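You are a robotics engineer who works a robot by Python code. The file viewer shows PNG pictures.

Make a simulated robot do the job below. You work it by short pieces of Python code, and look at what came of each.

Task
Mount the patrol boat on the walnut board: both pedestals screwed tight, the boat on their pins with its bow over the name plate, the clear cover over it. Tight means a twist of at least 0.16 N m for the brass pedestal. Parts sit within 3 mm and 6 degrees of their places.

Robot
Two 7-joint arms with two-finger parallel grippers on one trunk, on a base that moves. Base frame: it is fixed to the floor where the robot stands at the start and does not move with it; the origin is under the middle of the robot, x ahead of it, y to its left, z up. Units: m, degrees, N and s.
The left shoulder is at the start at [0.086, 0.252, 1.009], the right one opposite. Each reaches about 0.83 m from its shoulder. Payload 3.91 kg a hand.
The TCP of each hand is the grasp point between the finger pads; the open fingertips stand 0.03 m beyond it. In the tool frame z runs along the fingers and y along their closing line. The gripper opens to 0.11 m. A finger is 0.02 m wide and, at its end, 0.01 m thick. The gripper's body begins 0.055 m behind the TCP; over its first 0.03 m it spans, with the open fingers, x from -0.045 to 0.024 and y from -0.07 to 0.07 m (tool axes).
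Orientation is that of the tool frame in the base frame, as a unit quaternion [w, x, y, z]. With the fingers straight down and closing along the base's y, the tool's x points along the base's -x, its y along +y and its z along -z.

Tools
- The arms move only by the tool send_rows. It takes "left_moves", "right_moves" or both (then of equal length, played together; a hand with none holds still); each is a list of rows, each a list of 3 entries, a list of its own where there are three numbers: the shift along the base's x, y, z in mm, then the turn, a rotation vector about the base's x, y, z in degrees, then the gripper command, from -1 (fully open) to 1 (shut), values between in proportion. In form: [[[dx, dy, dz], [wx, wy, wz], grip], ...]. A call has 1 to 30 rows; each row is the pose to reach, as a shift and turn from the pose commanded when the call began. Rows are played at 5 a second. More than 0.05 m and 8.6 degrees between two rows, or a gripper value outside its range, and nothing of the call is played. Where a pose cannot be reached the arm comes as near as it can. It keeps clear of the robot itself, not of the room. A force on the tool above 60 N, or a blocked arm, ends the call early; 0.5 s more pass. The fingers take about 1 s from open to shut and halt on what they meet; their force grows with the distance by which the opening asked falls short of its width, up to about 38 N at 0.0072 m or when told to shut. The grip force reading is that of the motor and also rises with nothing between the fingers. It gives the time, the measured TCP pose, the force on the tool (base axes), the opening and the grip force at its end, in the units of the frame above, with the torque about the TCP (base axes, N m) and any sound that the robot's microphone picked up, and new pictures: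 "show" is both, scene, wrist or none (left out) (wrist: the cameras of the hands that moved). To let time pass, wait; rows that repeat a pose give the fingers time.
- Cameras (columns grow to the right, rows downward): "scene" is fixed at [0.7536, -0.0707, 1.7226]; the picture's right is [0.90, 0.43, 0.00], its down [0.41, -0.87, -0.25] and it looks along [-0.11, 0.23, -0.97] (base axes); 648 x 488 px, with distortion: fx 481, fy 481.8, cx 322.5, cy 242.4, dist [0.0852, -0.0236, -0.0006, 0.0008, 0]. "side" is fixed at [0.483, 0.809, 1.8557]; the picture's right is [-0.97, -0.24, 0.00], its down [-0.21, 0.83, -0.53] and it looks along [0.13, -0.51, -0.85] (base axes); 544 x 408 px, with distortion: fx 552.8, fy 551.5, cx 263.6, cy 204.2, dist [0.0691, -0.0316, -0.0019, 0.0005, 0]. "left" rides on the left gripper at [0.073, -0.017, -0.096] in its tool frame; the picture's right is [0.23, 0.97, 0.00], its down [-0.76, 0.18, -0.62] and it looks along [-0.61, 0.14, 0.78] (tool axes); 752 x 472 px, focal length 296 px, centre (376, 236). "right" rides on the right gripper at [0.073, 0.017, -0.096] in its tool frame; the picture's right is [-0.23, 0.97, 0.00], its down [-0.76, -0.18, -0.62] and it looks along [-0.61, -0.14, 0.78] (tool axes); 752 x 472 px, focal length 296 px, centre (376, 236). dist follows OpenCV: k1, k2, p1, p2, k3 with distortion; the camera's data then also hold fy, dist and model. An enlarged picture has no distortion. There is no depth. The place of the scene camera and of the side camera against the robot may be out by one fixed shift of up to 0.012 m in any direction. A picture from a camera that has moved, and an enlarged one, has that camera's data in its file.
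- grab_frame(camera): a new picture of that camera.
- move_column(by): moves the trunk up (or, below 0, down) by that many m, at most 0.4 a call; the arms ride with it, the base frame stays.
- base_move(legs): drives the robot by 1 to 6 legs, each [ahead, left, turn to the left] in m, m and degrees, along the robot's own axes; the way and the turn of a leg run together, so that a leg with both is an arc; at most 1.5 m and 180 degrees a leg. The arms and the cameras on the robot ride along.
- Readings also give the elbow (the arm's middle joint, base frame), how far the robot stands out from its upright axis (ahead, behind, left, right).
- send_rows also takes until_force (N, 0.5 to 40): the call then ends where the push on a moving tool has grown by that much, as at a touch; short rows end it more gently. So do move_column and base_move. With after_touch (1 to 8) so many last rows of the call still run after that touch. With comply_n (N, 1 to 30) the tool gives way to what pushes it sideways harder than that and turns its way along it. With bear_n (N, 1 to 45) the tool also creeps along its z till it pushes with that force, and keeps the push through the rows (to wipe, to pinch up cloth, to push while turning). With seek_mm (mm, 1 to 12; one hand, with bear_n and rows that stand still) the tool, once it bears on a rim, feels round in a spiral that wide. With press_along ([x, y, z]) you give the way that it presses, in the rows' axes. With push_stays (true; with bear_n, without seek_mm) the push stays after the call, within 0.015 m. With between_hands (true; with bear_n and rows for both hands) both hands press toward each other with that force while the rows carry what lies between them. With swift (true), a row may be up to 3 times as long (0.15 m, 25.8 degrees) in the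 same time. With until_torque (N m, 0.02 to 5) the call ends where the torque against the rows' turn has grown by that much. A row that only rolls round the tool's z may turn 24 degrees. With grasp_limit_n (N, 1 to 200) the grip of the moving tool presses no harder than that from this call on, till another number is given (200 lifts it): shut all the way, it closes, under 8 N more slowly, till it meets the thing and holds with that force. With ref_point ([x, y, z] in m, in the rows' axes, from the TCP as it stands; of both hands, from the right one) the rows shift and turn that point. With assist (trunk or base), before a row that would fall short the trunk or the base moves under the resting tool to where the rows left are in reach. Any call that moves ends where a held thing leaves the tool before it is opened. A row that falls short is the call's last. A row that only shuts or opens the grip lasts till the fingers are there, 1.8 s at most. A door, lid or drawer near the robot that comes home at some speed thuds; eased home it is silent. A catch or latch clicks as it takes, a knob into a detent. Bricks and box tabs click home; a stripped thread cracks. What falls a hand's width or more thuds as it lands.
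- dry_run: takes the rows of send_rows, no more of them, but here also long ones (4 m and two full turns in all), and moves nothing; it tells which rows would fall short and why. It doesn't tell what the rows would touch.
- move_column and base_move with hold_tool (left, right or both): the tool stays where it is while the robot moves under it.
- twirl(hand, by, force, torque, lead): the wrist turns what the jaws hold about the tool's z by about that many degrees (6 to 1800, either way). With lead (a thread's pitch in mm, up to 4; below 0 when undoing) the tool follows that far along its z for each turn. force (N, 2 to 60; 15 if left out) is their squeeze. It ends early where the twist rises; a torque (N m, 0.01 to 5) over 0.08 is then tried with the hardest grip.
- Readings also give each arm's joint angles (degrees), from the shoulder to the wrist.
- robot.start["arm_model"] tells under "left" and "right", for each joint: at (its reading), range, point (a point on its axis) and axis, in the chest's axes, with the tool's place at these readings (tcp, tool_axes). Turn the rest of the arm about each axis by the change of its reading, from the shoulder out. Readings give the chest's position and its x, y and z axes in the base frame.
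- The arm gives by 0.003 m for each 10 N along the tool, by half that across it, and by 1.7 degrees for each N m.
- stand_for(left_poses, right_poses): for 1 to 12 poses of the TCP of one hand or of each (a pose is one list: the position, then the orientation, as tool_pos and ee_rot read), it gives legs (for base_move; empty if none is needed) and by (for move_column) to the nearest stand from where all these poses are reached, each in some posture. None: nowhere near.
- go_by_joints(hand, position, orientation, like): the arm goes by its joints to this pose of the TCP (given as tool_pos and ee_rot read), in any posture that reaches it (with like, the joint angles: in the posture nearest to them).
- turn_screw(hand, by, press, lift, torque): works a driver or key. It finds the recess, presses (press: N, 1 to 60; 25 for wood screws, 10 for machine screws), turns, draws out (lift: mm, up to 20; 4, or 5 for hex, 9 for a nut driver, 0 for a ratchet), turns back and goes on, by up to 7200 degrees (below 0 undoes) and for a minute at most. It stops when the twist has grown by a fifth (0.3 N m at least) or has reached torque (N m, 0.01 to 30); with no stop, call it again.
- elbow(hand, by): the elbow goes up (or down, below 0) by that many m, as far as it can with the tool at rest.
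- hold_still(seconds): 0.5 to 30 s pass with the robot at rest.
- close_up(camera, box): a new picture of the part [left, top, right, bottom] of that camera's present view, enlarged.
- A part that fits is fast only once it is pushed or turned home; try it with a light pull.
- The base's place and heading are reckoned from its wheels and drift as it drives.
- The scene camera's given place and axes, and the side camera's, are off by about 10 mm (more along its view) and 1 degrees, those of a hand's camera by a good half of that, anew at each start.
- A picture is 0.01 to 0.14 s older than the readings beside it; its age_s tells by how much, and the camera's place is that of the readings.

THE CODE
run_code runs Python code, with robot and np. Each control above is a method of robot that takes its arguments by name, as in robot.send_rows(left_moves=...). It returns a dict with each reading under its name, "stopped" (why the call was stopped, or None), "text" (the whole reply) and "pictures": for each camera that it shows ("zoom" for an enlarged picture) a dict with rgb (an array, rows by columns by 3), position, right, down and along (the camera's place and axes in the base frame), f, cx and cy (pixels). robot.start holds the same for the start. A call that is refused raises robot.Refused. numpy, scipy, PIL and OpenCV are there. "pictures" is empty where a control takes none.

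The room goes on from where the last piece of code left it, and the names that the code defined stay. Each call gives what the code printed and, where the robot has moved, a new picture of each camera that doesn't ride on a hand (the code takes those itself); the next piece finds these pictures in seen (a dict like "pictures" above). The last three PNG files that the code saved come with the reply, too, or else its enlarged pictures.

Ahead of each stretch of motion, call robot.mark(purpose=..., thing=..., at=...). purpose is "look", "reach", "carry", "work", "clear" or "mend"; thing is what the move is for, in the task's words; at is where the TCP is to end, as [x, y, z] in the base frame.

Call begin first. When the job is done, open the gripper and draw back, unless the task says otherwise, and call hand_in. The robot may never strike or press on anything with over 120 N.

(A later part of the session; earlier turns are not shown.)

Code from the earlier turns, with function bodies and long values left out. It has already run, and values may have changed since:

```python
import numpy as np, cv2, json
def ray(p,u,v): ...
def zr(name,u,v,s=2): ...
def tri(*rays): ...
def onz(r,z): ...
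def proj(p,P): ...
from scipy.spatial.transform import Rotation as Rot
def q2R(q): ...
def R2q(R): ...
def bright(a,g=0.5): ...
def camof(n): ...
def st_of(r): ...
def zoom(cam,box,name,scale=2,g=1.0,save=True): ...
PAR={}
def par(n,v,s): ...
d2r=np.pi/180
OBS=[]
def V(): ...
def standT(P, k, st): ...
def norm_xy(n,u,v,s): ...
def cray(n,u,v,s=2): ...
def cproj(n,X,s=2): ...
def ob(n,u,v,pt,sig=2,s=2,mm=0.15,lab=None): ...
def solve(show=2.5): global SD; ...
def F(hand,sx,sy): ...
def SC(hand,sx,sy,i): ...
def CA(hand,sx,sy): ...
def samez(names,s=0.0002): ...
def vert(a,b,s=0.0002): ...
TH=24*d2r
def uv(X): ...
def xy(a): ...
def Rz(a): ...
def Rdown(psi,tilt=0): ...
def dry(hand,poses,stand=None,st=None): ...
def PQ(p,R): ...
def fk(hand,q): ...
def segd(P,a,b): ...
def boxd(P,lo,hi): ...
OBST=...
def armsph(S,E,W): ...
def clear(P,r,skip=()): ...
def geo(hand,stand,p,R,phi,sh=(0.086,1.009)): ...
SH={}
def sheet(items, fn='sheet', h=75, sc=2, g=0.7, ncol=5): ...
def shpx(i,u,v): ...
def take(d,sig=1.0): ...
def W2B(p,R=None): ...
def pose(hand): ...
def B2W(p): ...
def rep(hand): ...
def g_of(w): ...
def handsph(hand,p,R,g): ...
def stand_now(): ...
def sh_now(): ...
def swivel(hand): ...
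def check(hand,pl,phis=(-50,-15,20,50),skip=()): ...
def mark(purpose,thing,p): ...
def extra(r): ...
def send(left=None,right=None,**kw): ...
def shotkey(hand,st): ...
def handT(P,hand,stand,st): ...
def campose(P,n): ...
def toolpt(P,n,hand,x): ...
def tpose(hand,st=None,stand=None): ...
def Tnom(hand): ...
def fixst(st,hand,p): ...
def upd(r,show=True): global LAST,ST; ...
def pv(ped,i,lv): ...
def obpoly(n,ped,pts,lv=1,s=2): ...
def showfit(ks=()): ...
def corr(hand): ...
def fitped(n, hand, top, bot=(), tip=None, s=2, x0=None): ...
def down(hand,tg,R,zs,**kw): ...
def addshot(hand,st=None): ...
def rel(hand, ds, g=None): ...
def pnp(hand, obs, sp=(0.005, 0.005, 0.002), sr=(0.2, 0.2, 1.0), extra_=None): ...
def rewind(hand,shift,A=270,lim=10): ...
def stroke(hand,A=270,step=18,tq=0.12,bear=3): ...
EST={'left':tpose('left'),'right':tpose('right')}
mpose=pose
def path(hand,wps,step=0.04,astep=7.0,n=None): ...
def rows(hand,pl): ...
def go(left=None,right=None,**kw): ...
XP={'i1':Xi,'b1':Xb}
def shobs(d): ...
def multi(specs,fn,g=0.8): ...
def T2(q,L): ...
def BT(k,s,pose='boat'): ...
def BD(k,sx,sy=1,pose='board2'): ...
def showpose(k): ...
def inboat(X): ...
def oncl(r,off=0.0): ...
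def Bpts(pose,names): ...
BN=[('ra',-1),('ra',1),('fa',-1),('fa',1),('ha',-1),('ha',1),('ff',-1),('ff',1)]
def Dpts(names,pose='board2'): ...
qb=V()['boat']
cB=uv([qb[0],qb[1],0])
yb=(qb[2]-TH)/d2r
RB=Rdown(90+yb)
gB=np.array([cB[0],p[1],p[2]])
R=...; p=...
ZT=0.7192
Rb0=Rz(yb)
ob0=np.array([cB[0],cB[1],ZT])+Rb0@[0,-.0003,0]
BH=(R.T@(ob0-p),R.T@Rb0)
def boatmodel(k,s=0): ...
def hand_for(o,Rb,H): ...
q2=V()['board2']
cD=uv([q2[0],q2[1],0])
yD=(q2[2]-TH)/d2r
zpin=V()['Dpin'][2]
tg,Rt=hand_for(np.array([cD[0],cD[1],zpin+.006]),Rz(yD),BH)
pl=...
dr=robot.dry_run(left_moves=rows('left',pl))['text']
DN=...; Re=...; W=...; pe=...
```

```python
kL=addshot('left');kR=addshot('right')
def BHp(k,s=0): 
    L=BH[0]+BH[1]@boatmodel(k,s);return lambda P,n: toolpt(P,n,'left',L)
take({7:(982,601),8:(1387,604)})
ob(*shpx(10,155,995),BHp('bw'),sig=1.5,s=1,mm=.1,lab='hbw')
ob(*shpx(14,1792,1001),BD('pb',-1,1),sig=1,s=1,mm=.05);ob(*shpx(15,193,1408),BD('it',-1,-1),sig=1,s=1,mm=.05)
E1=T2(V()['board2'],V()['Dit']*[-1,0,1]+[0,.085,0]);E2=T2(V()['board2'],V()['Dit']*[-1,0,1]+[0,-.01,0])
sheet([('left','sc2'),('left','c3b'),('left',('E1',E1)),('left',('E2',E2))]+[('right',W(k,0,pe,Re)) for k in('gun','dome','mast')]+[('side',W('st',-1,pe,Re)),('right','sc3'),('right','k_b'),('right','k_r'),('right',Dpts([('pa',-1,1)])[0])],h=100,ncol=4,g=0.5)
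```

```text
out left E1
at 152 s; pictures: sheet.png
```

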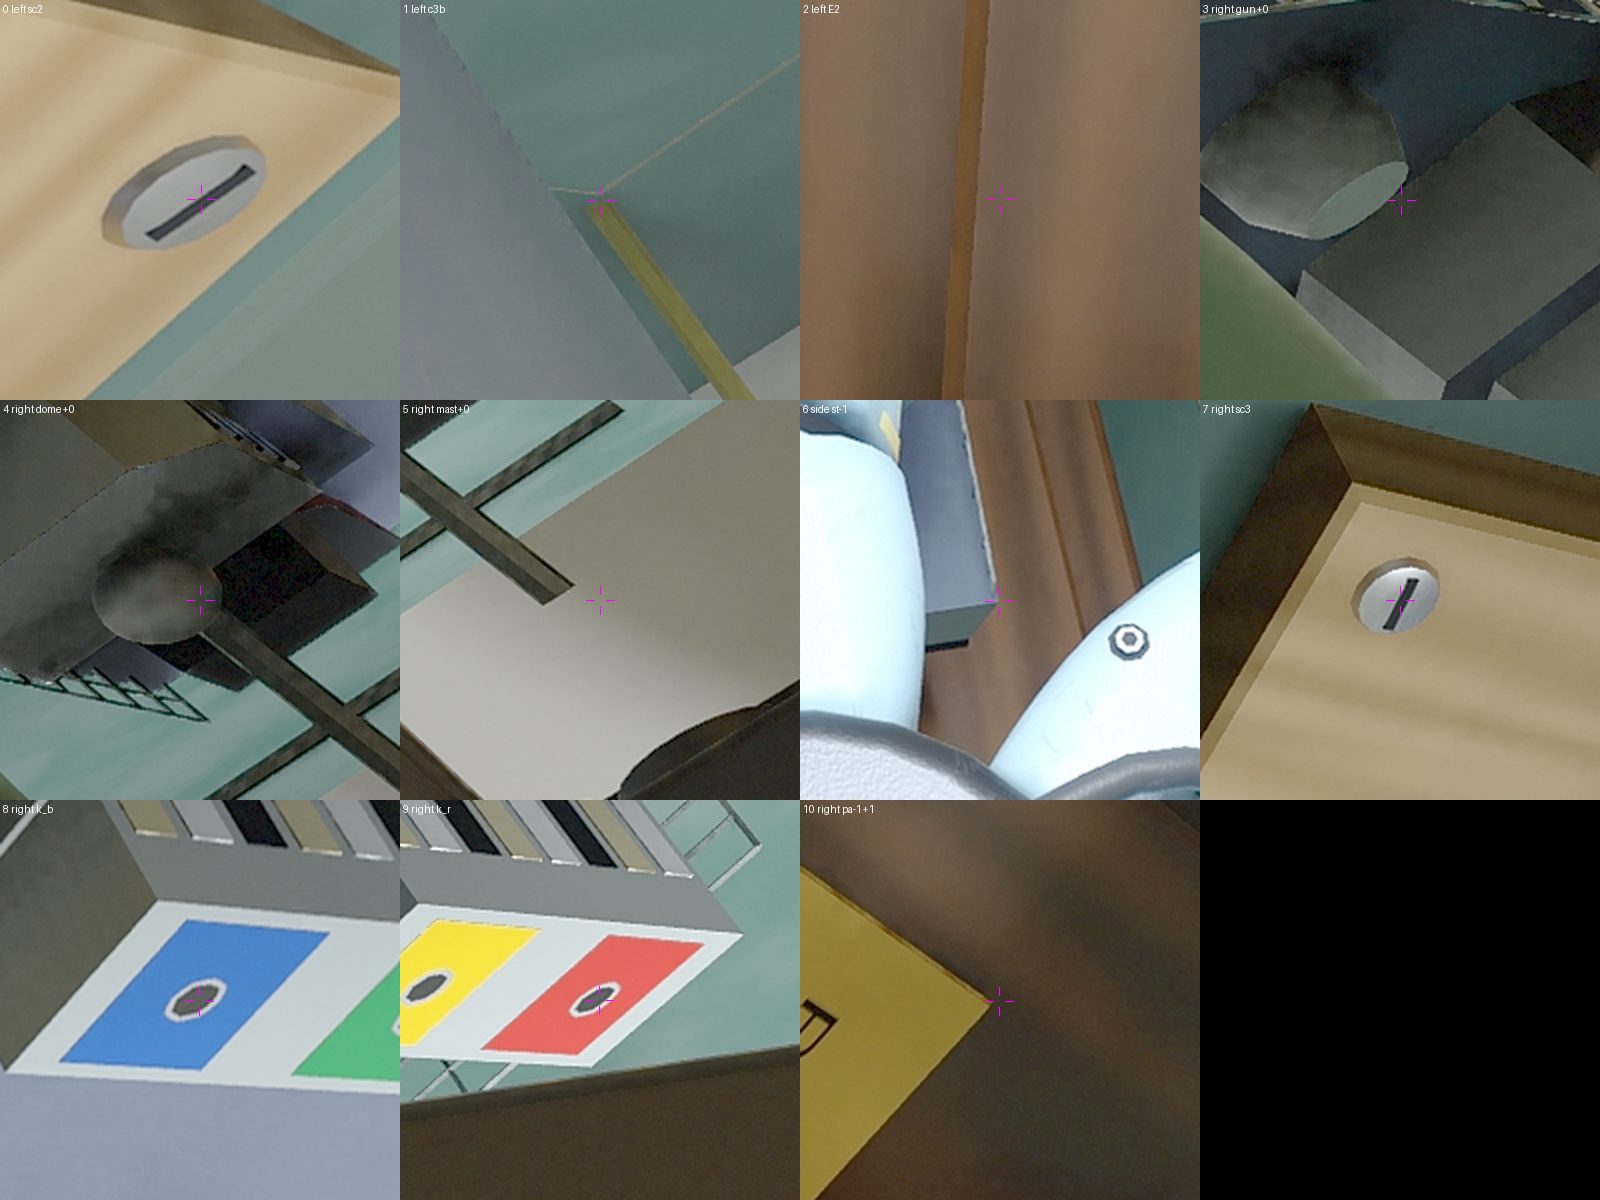

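```python
take({0:(195,199),1:(601,208),7:(1400,600),8:(196,1000),9:(594,1000)})
ob(*shpx(3,1358,200),BHp('gun'),sig=1,s=1,mm=.1,lab='hgun');ob(*shpx(4,158,596),BHp('dome'),sig=1,s=1,mm=.1,lab='hdome');ob(*shpx(5,559,595),BHp('mast'),sig=1,s=1,mm=.1,lab='hmast')
ob(*shpx(6,998,601),BHp('st',-1),sig=1,s=1,mm=.1,lab='hst');ob(*shpx(10,989,1006),BD('pa',-1,1),sig=1,s=1,mm=.05)
par('e2',[-.01],.1);ob(*shpx(2,976,200),lambda P,n:T2(P['board2'],P['Dit']*[-1,0,1]+[0,P['e2'][0],0]),sig=1,s=1,mm=.05,lab='edge')
solve(2);showpose('board2');print(V()[kL],SD[kL])
p,R=tpose('left');EST['left']=(p,R)
q2=V()['board2'];cD=uv([q2[0],q2[1],0]);yD=(q2[2]-TH)/d2r;zpin=V()['Dpin'][2]
print('boat off',p+R@BH[0]-[cD[0],cD[1],zpin],'rot',Rot.from_matrix(R@BH[1]@Rz(-yD)).as_rotvec()/d2r)
```

```text
rms 0.40200165543065336 cost 87.47881381559152
board2 [ 0.592 -0.167] yaw -0.5314783776754651 [0.0008 0.0009 0.0022]
[ 0.0011  0.0005 -0.0004  0.0011  0.001  -0.0011] [0.0003 0.0004 0.0004 0.0016 0.0013 0.0012]
boat off [ 0.0007 -0.0003  0.0047] rot [0.2335 0.1275 0.2563]
at 152 s; pictures: none, as the robot has not moved
```

```python
tg,Rt=hand_for(np.array([cD[0],cD[1],zpin]),Rz(yD),BH);print(tg)
r=down('left',tg,Rt,np.arange(.0035,-.0116,-.001),until_force=3)
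pe,Re=EST['left']
sheet([('left','sc1'),('left','sc2'),('left','k_r'),('left',W('ha',1,pe,Re)),('left',W('mast',0,pe,Re))]+[('right',W(k,0,pe,Re)) for k in('gun','dome','mast')]+[('right',Dpts([('pa',-1,1)])[0]),('right','k_r')],h=100,ncol=5,g=0.5)
```

```text
[ 0.592  -0.165   0.8248]
>> left joints allow a turn about the tool's z of: [180.0, -150.0]
>> stopped in row 8 (left hand): the force on the tool changed by as much as was asked; the commanded pose now lies on the row's line, as far along as the tool got
STOPPED stopped in row 8 (left hand): the force on the tool changed by as much as was asked; the commanded pose now lies on the row's line, as far along as the tool got
left tcp [ 0.5923 -0.1653  0.824 ] psi 89.02 z [ 0.0044  0.0012 -1.    ] F [1.1169 0.05   0.    ] T [-0.068   0.0193  0.02  ] open 0.0457 13.7 
   q [119.4, 26.7, -84.1, 134.6, 88.4, -96.1, 15.9] elbow [0.6528 0.1339 0.9837] chest [ 0.3302 -0.2433  1.0229] t 154.3
at 154 s; pictures: scene, side, sheet.png
```

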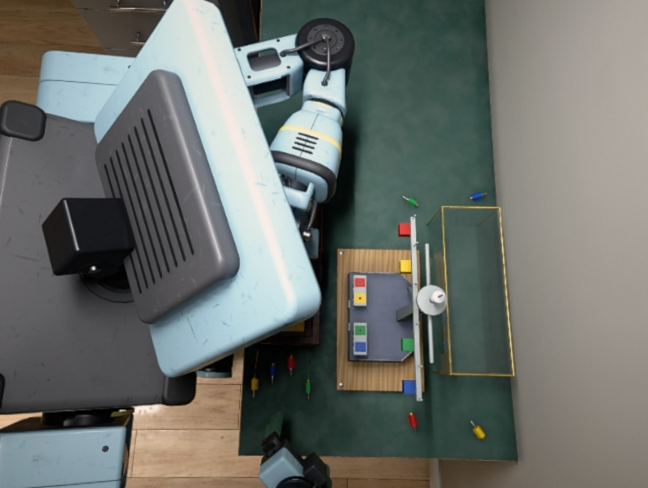

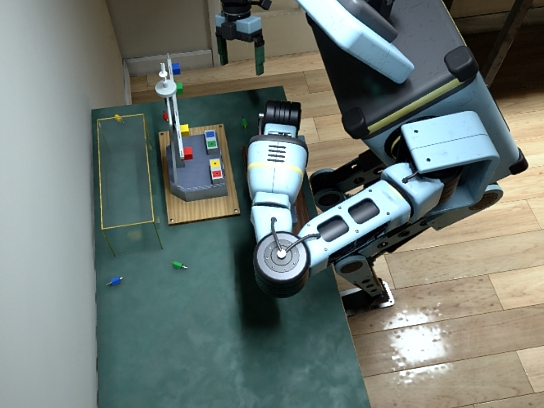

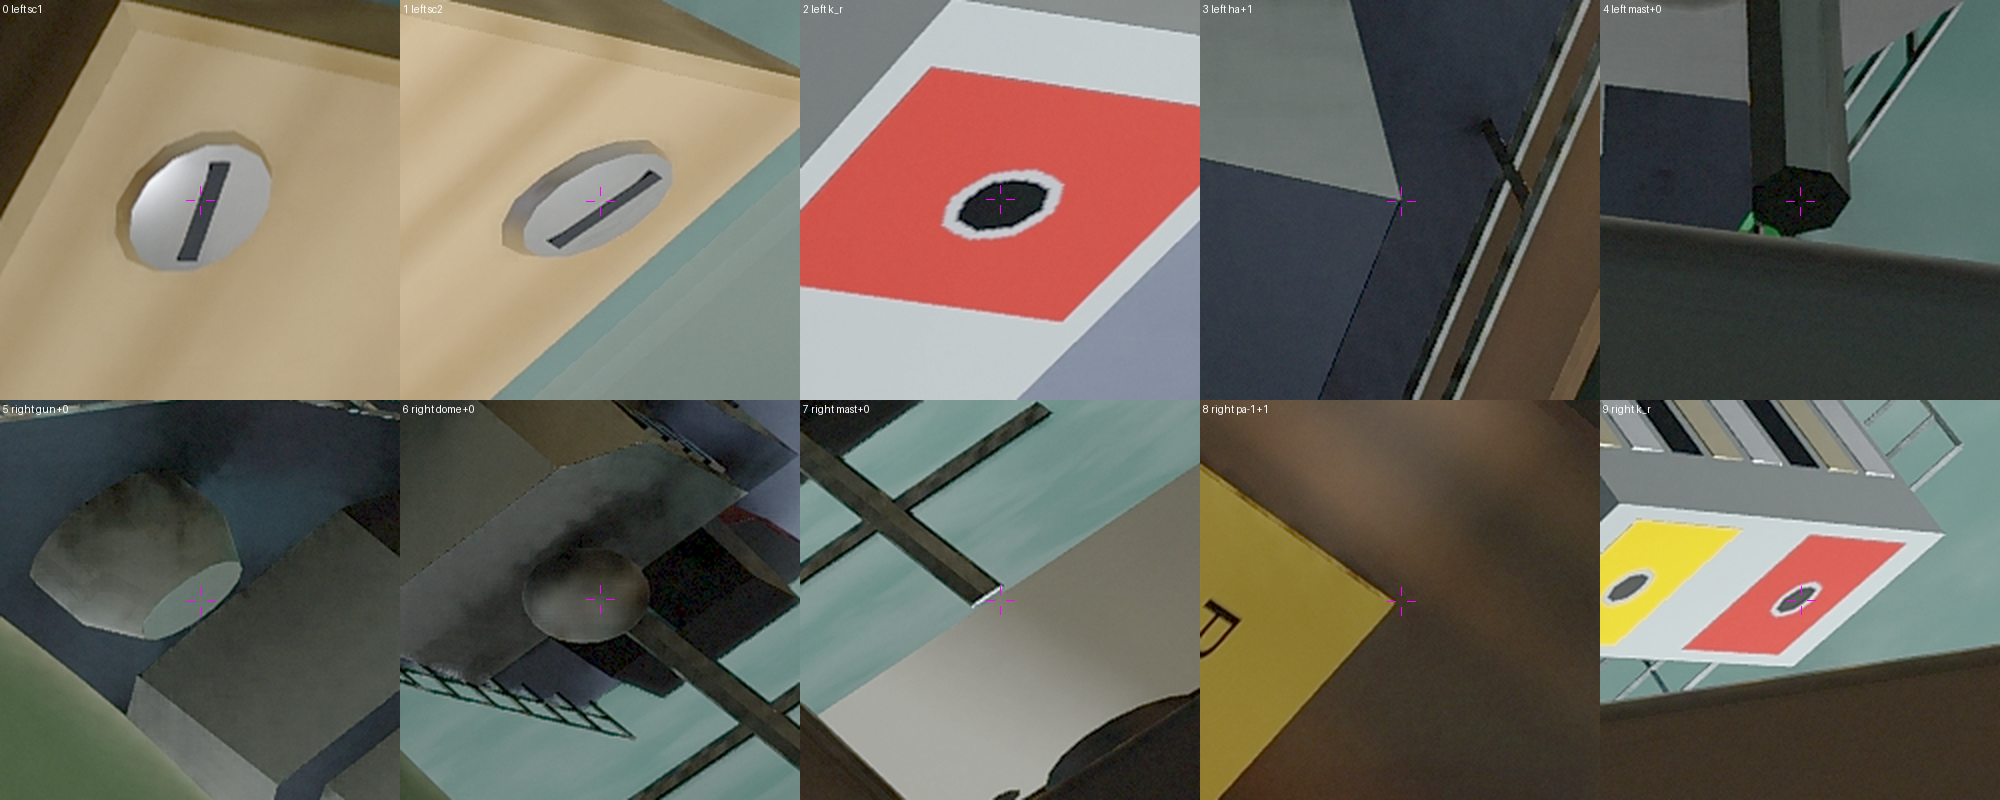

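```python
import inspect
print({i:SH[i][:2] for i in SH})
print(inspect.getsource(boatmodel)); print(BT)
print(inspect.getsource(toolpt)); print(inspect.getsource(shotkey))
addshot('left');addshot('right')
take({0:(201,207),1:(598,205),2:(1003,205),9:(1795,600)})
for i,k,px in((5,'gun',(192,600)),(6,'dome',(586,595)),(7,'mast',(987,596))):
    ob(*shpx(i,*px),BHp(k,0),sig=1.5,s=1,lab=k)
ob(*shpx(8,1394,606),BD('pa',-1),sig=1.0,s=1,lab='pa')
solve(2.5)
showpose('board2')
p,R=tpose('left');print(p,R)
o=p+R@BH[0];Rb=R@BH[1];print('boat origin',o,'\n',Rb)
print(Dpts)
```

```text
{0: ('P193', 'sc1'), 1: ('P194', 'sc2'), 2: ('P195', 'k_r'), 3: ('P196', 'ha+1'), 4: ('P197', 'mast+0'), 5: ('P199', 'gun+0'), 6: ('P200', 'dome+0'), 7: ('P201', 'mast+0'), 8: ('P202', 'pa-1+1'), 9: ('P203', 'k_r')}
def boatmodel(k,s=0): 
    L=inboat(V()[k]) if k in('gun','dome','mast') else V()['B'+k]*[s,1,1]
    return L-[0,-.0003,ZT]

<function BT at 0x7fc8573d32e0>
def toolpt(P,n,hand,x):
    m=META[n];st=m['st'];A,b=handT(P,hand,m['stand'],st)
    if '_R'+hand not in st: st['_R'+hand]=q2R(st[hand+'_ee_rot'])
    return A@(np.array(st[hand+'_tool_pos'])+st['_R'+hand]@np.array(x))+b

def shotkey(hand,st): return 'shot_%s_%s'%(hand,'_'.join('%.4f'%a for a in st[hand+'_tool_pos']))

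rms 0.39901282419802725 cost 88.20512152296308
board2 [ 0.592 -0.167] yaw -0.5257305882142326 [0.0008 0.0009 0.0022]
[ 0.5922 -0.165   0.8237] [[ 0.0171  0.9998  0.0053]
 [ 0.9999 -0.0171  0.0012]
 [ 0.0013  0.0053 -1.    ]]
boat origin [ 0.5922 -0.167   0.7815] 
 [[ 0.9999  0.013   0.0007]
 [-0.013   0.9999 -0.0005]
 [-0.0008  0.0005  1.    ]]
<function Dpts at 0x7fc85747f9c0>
at 154 s; pictures: none, as the robot has not moved
```

```python
zoom('right',None,'r1');zoom('left',None,'l1')
c=cproj('r1',xy([cD[0],cD[1]-0.06,0.78]),1);print(c)
zoom('right',[c[0]-63,c[1]-40,c[0]+63,c[1]+40],'r2',g=0.6)
print(LAST['text'])
```

```text
[575.7806 176.7193]
time: 154.3
left_tool_pos: [0.6144, 0.0898, 0.8255]
left_ee_rot: [0.001, 0.552, 0.834, 0.002]
left_ft_force: [1.0, 0.5, 0.0]
left_torque: [-0.07, -0.01, 0.02]
left_opening: 0.0457
left_gripper_force: 13.7
left_joint angles: [119.4, 26.7, -84.1, 134.6, 88.4, -96.1, 15.9]
left_elbow: [0.5481, 0.3867, 0.9837]
right_tool_pos: [0.7796, -0.2033, 0.8682]
right_ee_rot: [0.032, -0.527, 0.828, 0.19]
right_ft_force: [-0.4, -0.2, -0.6]
right_torque: [-0.05, -0.02, 0.02]
right_opening: 0.1086
right_gripper_force: 0.0
right_joint angles: [108.2, 79.5, -64.4, 138.0, -74.3, 79.2, -162.4]
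right_elbow: [0.7407, -0.5656, 0.9973]
left joints allow a turn about the tool's z of: [180.0, -150.0]
trunk travel left (down, up): [-0.271, 0.243]
robot x, y, heading: [0.3416, -0.1186, 24.3]
stands out: [0.458, 0.319, 0.439, 0.644]
chest position: [0.406, -0.0889, 1.0229]
chest axes: [[0.7437, 0.3404, -0.5754], [-0.4162, 0.9093, 0.0], [0.5232, 0.2394, 0.8179]]
stopped in row 8 (left hand): the force on the tool changed by as much as was asked; the commanded pose now lies on the row's line, as far along as the tool got
at 154 s; pictures: r1.png, l1.png, r2.png
```

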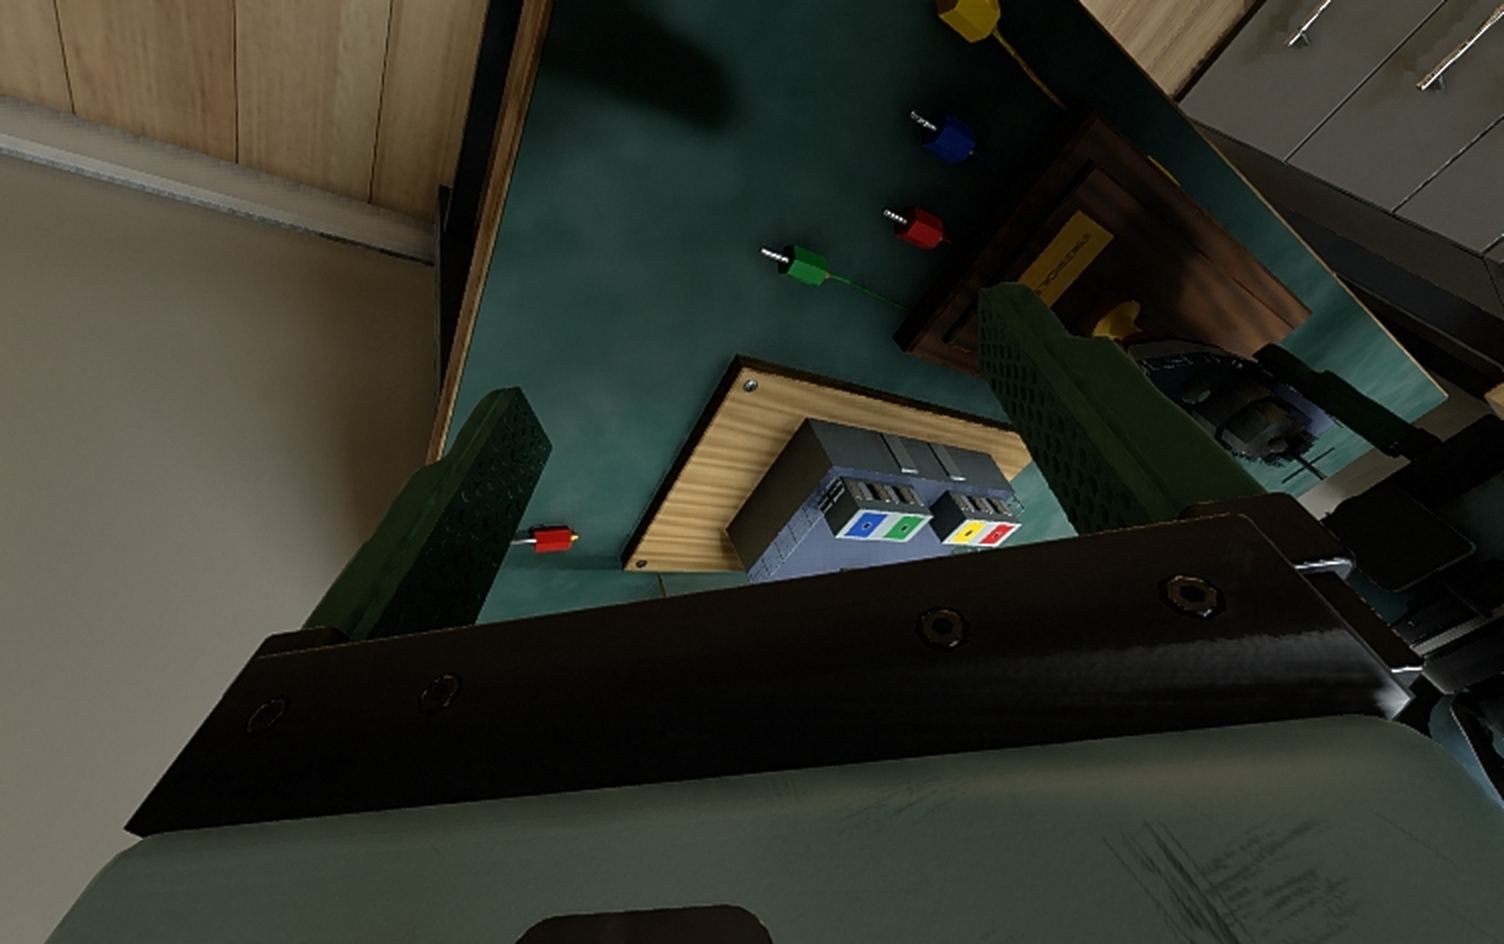

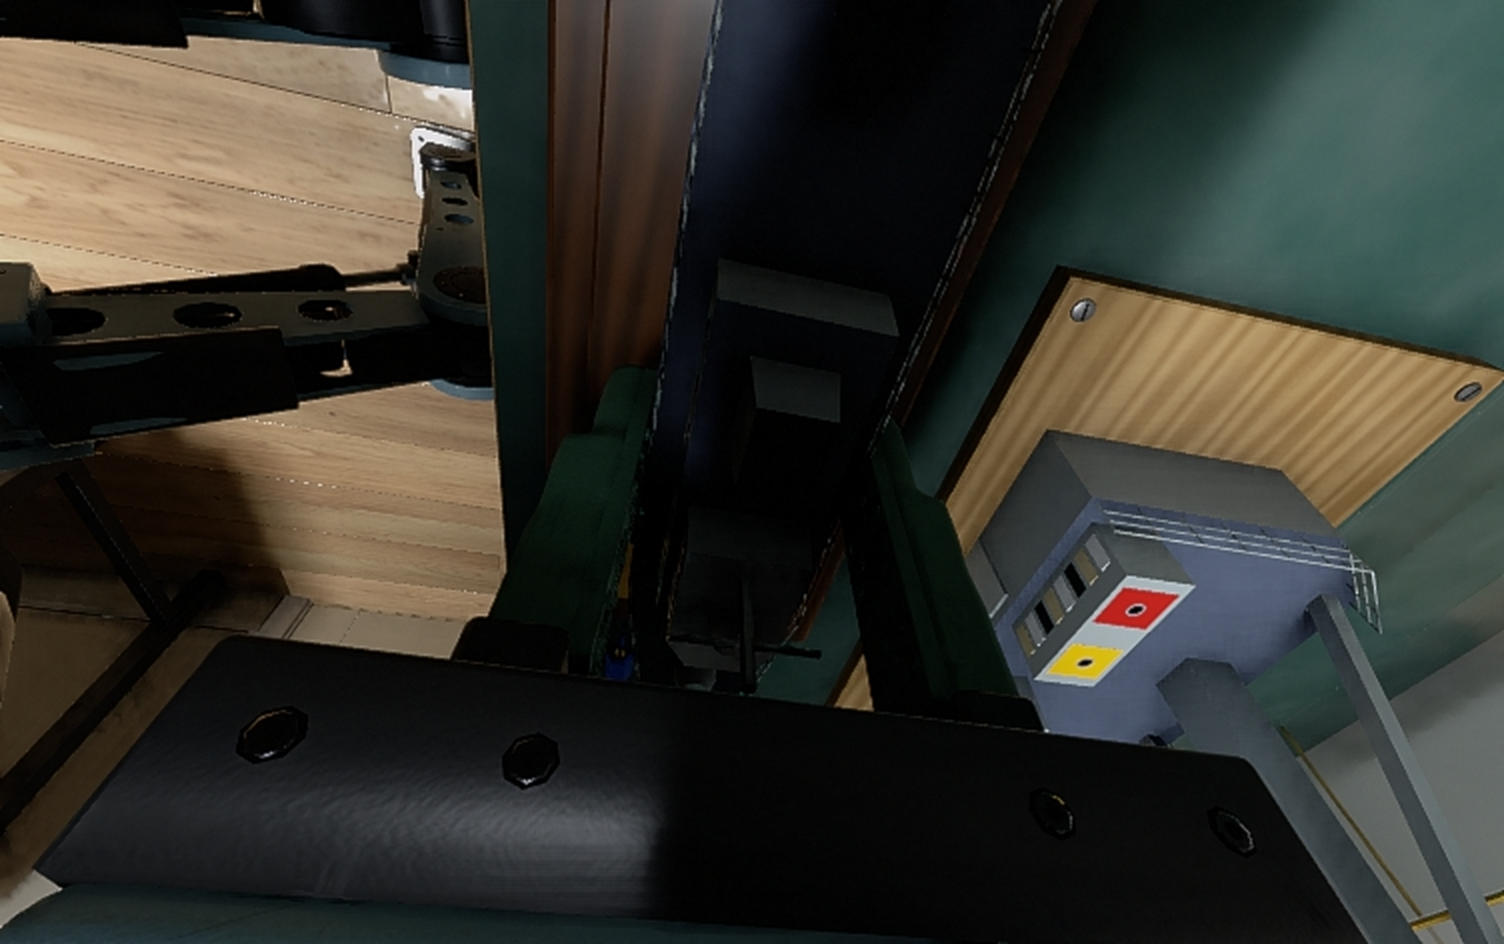

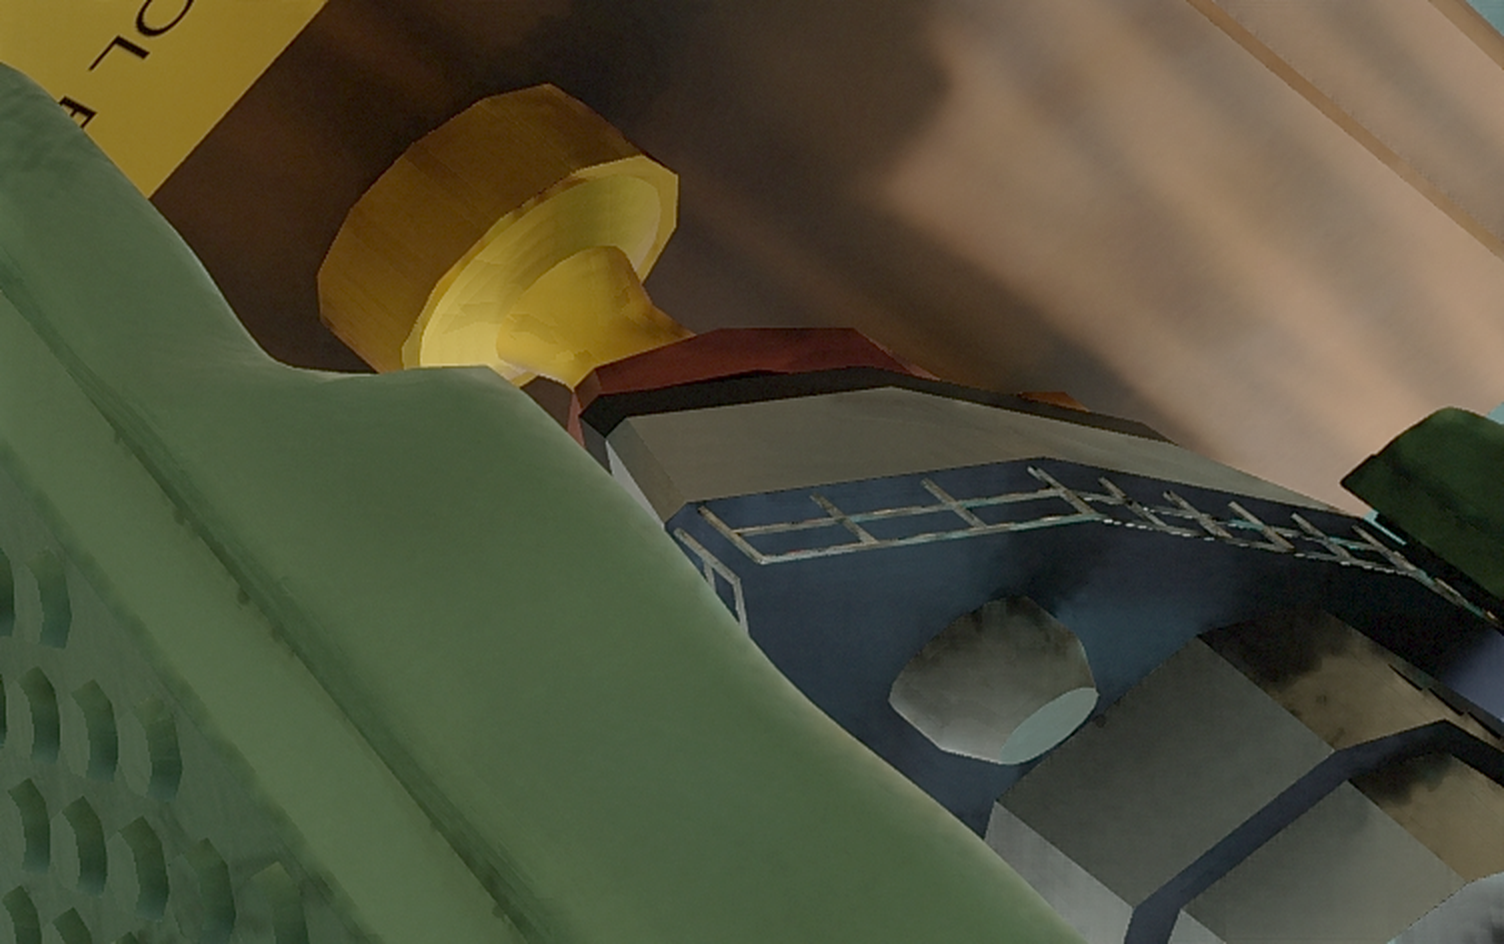

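```python
mark('work','patrol boat onto the pedestals\' pins',[0.592,-0.165,0.8168])
r=send(left=rel('left',[(0,0,0)]*10),bear_n=8,seek_mm=5)
print(r['text'])
print(tpose('left'))
```

```text
>> left_mean force: [0.77, -1.61, 4.89]
>> right_mean force: [-0.13, 0.03, -0.03]
>> left joints allow a turn about the tool's z of: [180.0, -150.0]
>> the left tool went since the first touch: [0.0005, -0.0012, -0.007]
>> stopped in row 10 (left hand): it sank and bears again, or is held from two sides; the commanded pose is now the measured one
STOPPED stopped in row 10 (left hand): it sank and bears again, or is held from two sides; the commanded pose is now the measured one
left tcp [ 0.5909 -0.167   0.8159] psi 89.10 z [ 0.0034  0.0033 -1.    ] F [ 0.244   0.5481 -0.6   ] T [-0.0579 -0.0071  0.01  ] open 0.0457 13.5 
   q [118.5, 26.4, -84.9, 134.4, 87.0, -95.9, 15.9] elbow [0.652  0.1328 0.9754] chest [ 0.3302 -0.2433  1.0229] t 158.0
time: 158.0
left_tool_pos: [0.6142, 0.0873, 0.8171]
left_ee_rot: [0.001, 0.552, 0.834, 0.002]
left_ft_force: [0.0, 0.6, -0.6]
left_mean force: [0.77, -1.61, 4.89]
left_torque: [-0.05, -0.03, 0.01]
left_opening: 0.0457
left_gripper_force: 13.5
left_joint angles: [118.5, 26.4, -84.9, 134.4, 87.0, -95.9, 15.9]
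left_elbow: [0.5479, 0.3853, 0.9754]
right_tool_pos: [0.7796, -0.2034, 0.8682]
right_ee_rot: [0.032, -0.527, 0.828, 0.19]
right_ft_force: [-0.1, 0.7, -0.3]
right_mean force: [-0.13, 0.03, -0.03]
right_torque: [0.01, 0.0, 0.03]
right_opening: 0.1086
right_gripper_force: 0.0
right_joint angles: [108.2, 79.5, -64.4, 138.0, -74.3, 79.2, -162.4]
right_elbow: [0.7407, -0.5656, 0.9973]
left joints allow a turn about the tool's z of: [180.0, -150.0]
the left tool went since the first touch: [0.0005, -0.0012, -0.007]
trunk travel left (down, up): [-0.271, 0.244]
robot x, y, heading: [0.3416, -0.1186, 24.3]
stands out: [0.458, 0.319, 0.437, 0.644]
chest position: [0.406, -0.0889, 1.0229]
chest axes: [[0.7437, 0.3404, -0.5754], [-0.4161, 0.9093, 0.0], [0.5232, 0.2395, 0.8179]]
stopped in row 10 (left hand): it sank and bears again, or is held from two sides; the commanded pose is now the measured one
(array([ 0.5909, -0.167 ,  0.8159]), array([[ 0.0157,  0.9999,  0.0034],
       [ 0.9999, -0.0157,  0.0033],
       [ 0.0033,  0.0033, -1.    ]]))
at 158 s; pictures: scene, side
```

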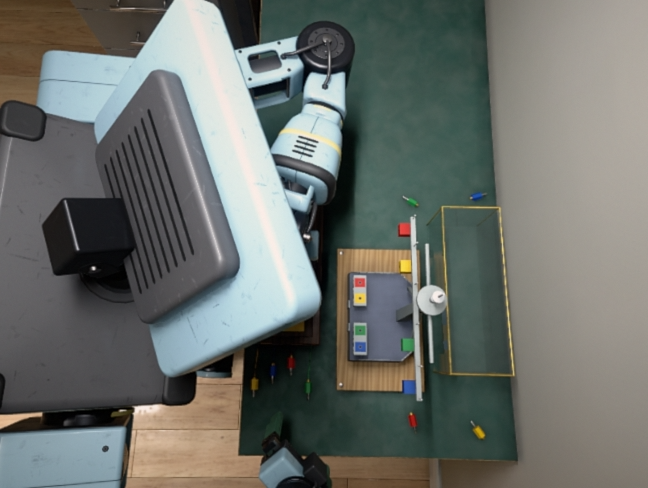

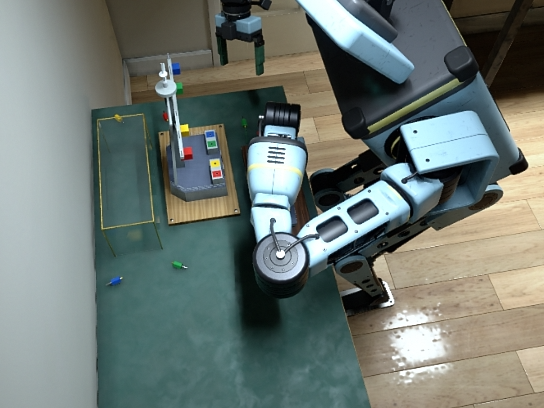

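```python
p,R=tpose('left')
sheet([('left','sc1'),('left','sc2'),('left','k_r'),('left',W('ha',1,p,R)),('left',W('mast',0,p,R)),('right',W('gun',0,p,R)),('right',W('dome',0,p,R)),('right',W('mast',0,p,R)),('right',('pa-1',BD('pa',-1)(V(),None))),('right','k_r')],h=100,ncol=5,g=0.5)
```

```text
at 158 s; pictures: sheet.png
```

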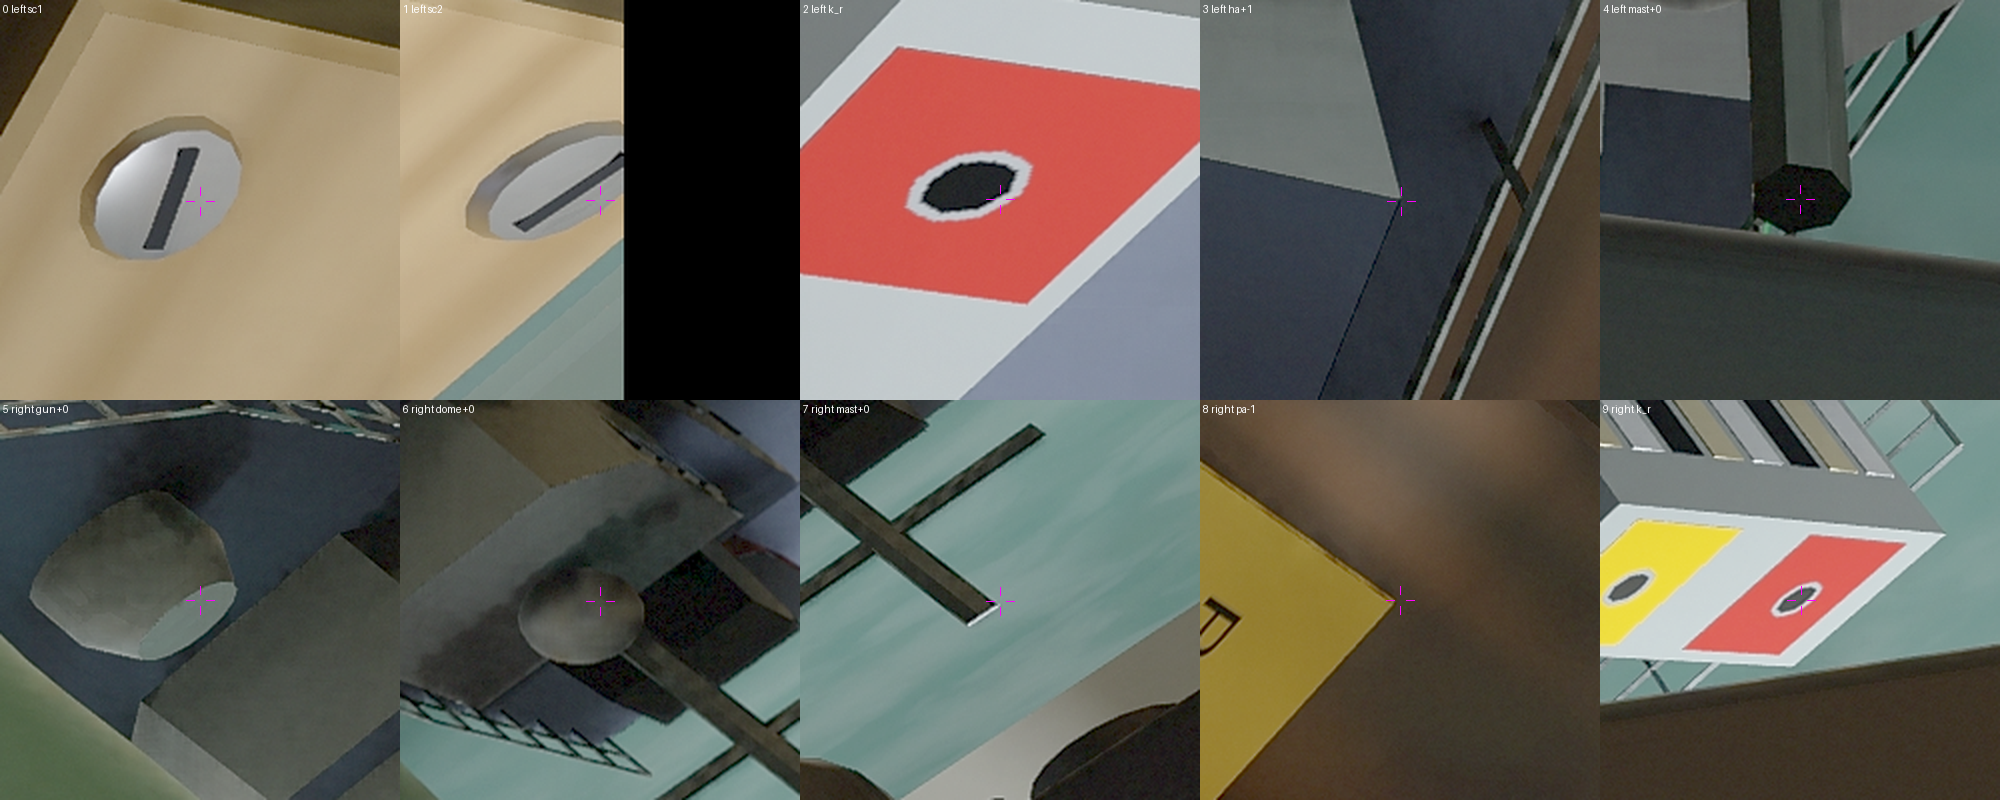

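```python
addshot('left');addshot('right')
take({0:(170,198),1:(574,191),2:(969,186),9:(1796,600)})
for i,k,px in((5,'gun',(188,620)),(6,'dome',(581,616)),(7,'mast',(983,615))):
    ob(*shpx(i,*px),BHp(k,0),sig=1.5,s=1,lab=k)
ob(*shpx(8,1393,605),BD('pa',-1),sig=1.0,s=1,lab='pa')
solve(2.5)
showpose('board2')
p,R=tpose('left');print(p,R)
o=p+R@BH[0];Rb=R@BH[1];print('boat origin',o,'\n',Rb)
EST['left']=(p,R)
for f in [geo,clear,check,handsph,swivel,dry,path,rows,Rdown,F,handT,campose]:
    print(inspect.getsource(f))
print(OBST)
```

```text
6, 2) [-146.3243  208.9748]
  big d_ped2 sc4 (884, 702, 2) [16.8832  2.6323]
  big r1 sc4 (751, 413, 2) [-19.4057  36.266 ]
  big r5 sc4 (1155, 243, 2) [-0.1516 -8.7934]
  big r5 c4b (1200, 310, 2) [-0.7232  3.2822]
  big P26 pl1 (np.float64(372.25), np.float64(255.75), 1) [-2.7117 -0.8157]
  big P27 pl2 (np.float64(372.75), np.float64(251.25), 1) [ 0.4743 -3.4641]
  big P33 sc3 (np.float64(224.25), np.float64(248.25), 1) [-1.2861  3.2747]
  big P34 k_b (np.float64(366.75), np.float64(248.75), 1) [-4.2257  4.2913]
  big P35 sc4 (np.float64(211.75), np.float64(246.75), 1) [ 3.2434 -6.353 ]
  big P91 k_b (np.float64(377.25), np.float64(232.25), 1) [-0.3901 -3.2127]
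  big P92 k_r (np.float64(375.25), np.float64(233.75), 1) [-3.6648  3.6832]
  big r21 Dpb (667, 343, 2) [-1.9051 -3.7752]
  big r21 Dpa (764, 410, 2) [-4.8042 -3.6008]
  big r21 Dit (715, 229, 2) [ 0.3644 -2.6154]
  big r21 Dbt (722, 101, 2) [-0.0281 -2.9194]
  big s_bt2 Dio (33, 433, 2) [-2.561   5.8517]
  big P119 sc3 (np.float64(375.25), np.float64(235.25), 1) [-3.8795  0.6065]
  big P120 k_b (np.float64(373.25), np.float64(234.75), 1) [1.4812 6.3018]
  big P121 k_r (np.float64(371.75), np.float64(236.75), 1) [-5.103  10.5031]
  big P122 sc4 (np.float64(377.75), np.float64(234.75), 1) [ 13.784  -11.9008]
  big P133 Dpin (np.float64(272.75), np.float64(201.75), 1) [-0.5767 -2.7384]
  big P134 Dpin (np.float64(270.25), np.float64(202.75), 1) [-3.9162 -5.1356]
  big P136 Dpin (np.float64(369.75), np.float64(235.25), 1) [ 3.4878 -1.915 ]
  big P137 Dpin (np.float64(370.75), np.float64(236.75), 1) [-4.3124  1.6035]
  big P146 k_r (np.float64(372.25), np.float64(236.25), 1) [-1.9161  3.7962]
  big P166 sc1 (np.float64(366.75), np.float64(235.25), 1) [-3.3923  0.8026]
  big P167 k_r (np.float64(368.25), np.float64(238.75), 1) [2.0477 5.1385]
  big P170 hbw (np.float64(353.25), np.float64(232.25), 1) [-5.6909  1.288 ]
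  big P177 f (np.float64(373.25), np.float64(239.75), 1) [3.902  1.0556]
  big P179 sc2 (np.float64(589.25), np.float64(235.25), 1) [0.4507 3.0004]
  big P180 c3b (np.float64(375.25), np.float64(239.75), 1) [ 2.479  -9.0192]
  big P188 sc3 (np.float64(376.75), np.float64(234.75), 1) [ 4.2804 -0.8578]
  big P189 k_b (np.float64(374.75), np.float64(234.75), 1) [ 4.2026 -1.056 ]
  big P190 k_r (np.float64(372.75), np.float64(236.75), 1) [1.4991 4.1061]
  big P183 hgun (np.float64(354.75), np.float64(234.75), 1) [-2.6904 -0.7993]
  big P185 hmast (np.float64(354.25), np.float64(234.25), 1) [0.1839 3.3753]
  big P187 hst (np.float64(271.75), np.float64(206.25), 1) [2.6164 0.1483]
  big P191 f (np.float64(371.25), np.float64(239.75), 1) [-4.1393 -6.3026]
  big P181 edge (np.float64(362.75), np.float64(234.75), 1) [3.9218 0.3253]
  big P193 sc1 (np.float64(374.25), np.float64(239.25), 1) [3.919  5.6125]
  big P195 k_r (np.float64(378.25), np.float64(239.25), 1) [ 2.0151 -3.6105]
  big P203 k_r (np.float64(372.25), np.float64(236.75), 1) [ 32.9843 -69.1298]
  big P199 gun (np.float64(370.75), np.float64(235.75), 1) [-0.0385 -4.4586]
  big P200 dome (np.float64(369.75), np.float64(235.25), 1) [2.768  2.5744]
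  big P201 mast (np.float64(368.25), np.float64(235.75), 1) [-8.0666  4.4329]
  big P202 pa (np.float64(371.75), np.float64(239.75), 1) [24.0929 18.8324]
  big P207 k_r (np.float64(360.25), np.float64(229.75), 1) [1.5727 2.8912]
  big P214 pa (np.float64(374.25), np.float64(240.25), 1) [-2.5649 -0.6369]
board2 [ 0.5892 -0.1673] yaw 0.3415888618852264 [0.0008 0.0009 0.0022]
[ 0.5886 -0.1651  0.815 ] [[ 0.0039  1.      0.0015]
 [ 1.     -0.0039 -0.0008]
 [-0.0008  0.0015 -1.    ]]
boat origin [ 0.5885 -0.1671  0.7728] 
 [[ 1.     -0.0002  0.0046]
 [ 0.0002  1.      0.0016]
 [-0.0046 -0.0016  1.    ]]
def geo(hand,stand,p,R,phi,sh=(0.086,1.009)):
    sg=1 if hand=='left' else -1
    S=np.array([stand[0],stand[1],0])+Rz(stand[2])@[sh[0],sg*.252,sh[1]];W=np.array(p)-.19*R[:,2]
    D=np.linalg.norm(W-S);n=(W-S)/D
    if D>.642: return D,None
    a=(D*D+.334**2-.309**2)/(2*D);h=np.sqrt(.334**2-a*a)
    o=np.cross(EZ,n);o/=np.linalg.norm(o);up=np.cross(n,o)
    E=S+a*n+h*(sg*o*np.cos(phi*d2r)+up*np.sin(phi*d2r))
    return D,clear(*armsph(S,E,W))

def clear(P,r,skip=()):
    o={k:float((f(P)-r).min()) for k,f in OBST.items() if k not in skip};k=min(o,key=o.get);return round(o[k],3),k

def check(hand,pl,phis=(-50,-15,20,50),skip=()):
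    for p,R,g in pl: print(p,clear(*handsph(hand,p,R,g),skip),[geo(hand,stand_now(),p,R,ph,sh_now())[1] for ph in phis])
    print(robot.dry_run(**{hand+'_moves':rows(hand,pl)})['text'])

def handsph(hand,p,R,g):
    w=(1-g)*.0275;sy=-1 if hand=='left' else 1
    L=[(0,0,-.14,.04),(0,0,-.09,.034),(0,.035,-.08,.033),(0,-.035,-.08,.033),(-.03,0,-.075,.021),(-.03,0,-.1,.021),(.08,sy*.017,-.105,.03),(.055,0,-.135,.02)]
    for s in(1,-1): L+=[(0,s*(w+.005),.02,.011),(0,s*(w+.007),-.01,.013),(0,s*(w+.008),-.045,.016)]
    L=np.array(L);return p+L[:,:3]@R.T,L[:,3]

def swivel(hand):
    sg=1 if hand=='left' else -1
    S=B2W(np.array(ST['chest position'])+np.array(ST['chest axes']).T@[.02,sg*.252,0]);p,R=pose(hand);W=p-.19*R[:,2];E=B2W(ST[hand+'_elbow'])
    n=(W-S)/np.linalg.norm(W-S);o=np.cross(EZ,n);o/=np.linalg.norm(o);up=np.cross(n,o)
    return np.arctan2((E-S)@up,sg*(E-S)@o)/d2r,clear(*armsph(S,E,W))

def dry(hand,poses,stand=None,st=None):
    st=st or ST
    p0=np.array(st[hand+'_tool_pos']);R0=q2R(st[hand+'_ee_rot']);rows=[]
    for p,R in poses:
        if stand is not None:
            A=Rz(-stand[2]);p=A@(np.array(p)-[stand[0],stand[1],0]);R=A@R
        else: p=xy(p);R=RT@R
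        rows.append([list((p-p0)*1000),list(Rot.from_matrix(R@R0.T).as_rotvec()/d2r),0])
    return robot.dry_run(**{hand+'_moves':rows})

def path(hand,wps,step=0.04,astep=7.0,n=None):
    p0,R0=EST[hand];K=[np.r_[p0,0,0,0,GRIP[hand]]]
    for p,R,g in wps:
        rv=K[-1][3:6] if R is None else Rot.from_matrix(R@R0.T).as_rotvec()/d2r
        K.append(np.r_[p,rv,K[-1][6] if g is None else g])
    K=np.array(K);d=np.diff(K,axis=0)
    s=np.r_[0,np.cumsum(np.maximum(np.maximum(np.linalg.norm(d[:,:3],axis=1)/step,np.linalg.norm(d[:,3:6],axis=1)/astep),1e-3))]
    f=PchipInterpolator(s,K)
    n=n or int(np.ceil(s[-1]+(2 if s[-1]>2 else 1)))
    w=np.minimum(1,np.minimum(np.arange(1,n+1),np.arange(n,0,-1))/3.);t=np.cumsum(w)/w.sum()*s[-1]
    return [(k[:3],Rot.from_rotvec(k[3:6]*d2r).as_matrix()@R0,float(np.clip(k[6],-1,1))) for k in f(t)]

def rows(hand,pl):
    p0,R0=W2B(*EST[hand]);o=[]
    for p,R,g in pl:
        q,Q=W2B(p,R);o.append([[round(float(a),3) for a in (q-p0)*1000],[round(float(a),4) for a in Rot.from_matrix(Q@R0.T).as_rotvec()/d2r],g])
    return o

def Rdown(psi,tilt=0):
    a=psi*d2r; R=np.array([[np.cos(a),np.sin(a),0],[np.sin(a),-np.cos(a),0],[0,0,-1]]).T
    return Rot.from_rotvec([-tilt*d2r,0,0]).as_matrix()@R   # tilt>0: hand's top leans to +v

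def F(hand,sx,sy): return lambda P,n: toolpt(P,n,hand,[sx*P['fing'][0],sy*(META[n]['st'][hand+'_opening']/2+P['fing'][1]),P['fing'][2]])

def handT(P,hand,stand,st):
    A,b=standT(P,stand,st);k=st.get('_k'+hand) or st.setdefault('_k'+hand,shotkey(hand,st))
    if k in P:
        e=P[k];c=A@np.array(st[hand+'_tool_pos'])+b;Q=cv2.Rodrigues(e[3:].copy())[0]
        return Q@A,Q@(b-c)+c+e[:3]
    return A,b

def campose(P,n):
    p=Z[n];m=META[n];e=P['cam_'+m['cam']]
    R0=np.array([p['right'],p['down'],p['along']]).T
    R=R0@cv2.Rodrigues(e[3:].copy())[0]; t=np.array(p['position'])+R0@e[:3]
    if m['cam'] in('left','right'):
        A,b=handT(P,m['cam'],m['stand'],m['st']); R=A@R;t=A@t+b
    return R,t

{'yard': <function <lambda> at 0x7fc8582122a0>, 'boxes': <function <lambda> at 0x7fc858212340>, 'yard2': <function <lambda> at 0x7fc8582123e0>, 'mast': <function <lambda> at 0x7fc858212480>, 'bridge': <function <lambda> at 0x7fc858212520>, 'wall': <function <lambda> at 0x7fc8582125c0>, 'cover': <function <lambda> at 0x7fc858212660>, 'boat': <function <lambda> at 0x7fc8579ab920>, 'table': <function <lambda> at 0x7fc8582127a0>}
at 158 s; pictures: none, as the robot has not moved
```

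```python
print([(o['n'],o['lab']) for o in OBS if o['n'] in('r1','r2','l1')])
OBS[:]=[o for o in OBS if o['n'] not in('r1','r2','l1')]
solve(2.5);solve(2.5)
showpose('board2')
p,R=tpose('left');print(p,R)
o=p+R@BH[0];Rb=R@BH[1];print('boat origin',o,'\n',Rb)
EST['left']=(p,R)
for k in ['c1','c2','c3','c4','c1b','c2b','c3b','c4b','sc1','sc2','sc3','sc4','k_r','k_b']:
    if k in PAR: print(k,uv(V()[k]),SD[k],sum(o['pt']==k for o in OBS))
print({k:V()[k] for k in PAR if k[0]=='D'}, V()['fing'])
print(sorted(set(o['n'] for o in OBS if o['n'][0]!='P')))
```

```text
[('r2', 'c3b'), ('r2', 'sc4'), ('r1', 'sc4')]
rms 0.40035730248029366 cost 90.67058379396354
rms 0.40035730248029366 cost 90.67058379396354
board2 [ 0.592  -0.1669] yaw -0.5203117251033061 [0.0008 0.0009 0.0022]
[ 0.5921 -0.1666  0.8164] [[ 0.0168  0.9999  0.0038]
 [ 0.9999 -0.0168  0.0018]
 [ 0.0019  0.0038 -1.    ]]
boat origin [ 0.5921 -0.1685  0.7742] 
 [[ 0.9999  0.0127  0.0022]
 [-0.0127  0.9999 -0.0011]
 [-0.0023  0.0011  1.    ]]
c1 [ 0.8779 -0.0748  0.8469] [0.001  0.0011 0.0004] 5
c2 [ 0.9841 -0.0744  0.8469] [0.001  0.0013 0.0004] 4
c3 [ 0.9854 -0.3743  0.8469] [0.0011 0.0015 0.0005] 2
c4 [ 0.8796 -0.3747  0.8469] [0.001  0.0013 0.0004] 3
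c1b [ 0.8779 -0.075   0.7193] [0.001  0.0011 0.0005] 3
c2b [ 0.984  -0.0745  0.7193] [0.001  0.0013 0.0005] 4
c3b [ 0.9854 -0.3743  0.7193] [0.0011 0.0015 0.0005] 2
c4b [ 0.8796 -0.3746  0.7193] [0.001  0.0013 0.0005] 4
sc1 [ 0.6972 -0.141   0.7323] [0.0008 0.0009 0.0004] 12
sc2 [ 0.8491 -0.1408  0.7323] [0.001  0.0011 0.0004] 6
sc3 [ 0.6975 -0.4031  0.7324] [0.0009 0.0011 0.0004] 8
sc4 [ 0.8492 -0.4029  0.7323] [0.001  0.0013 0.0004] 4
k_r [ 0.7293 -0.212   0.7917] [0.0008 0.001  0.0004] 14
k_b [ 0.7295 -0.332   0.7917] [0.0009 0.0011 0.0004] 10
{'Dpin': array([0.    , 0.06  , 0.7826]), 'Dpa': array([ 0.0317, -0.1003,  0.7413]), 'Dpb': array([ 0.0318, -0.1358,  0.7412]), 'Dit': array([0.0481, 0.1452, 0.7407]), 'Dio': array([0.0494, 0.1465, 0.7393]), 'Dib': array([0.0494, 0.1465, 0.7355]), 'Dbt': array([0.0614, 0.1584, 0.7355])} [0.0097 0.0008 0.0297]
['d_board', 'd_boat', 'd_bt1', 'd_bt2', 'd_cover', 'd_lfing', 'd_mast', 'd_ped1', 'd_ped2', 'd_r5', 'd_rfing', 'l0_board', 'l0_boat', 'l12_b', 'l12_c', 'l12_ped', 'l1_boat', 'l2', 'l2_ped', 'l3_ped', 'l5', 'left0', 'lf1', 'lf2', 'r0_a', 'r0_b', 'r1_boat', 'r21', 'r2_ped', 'r3_ped', 'r5', 'r5_ped', 'rf1', 'rf2', 'right0', 's_board', 's_boat', 's_bt1', 's_bt2', 's_cover', 's_l2', 's_l3', 's_lfing', 's_ped1', 's_ped2', 's_ped2b', 's_rfing']
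at 158 s; pictures: none, as the robot has not moved
```

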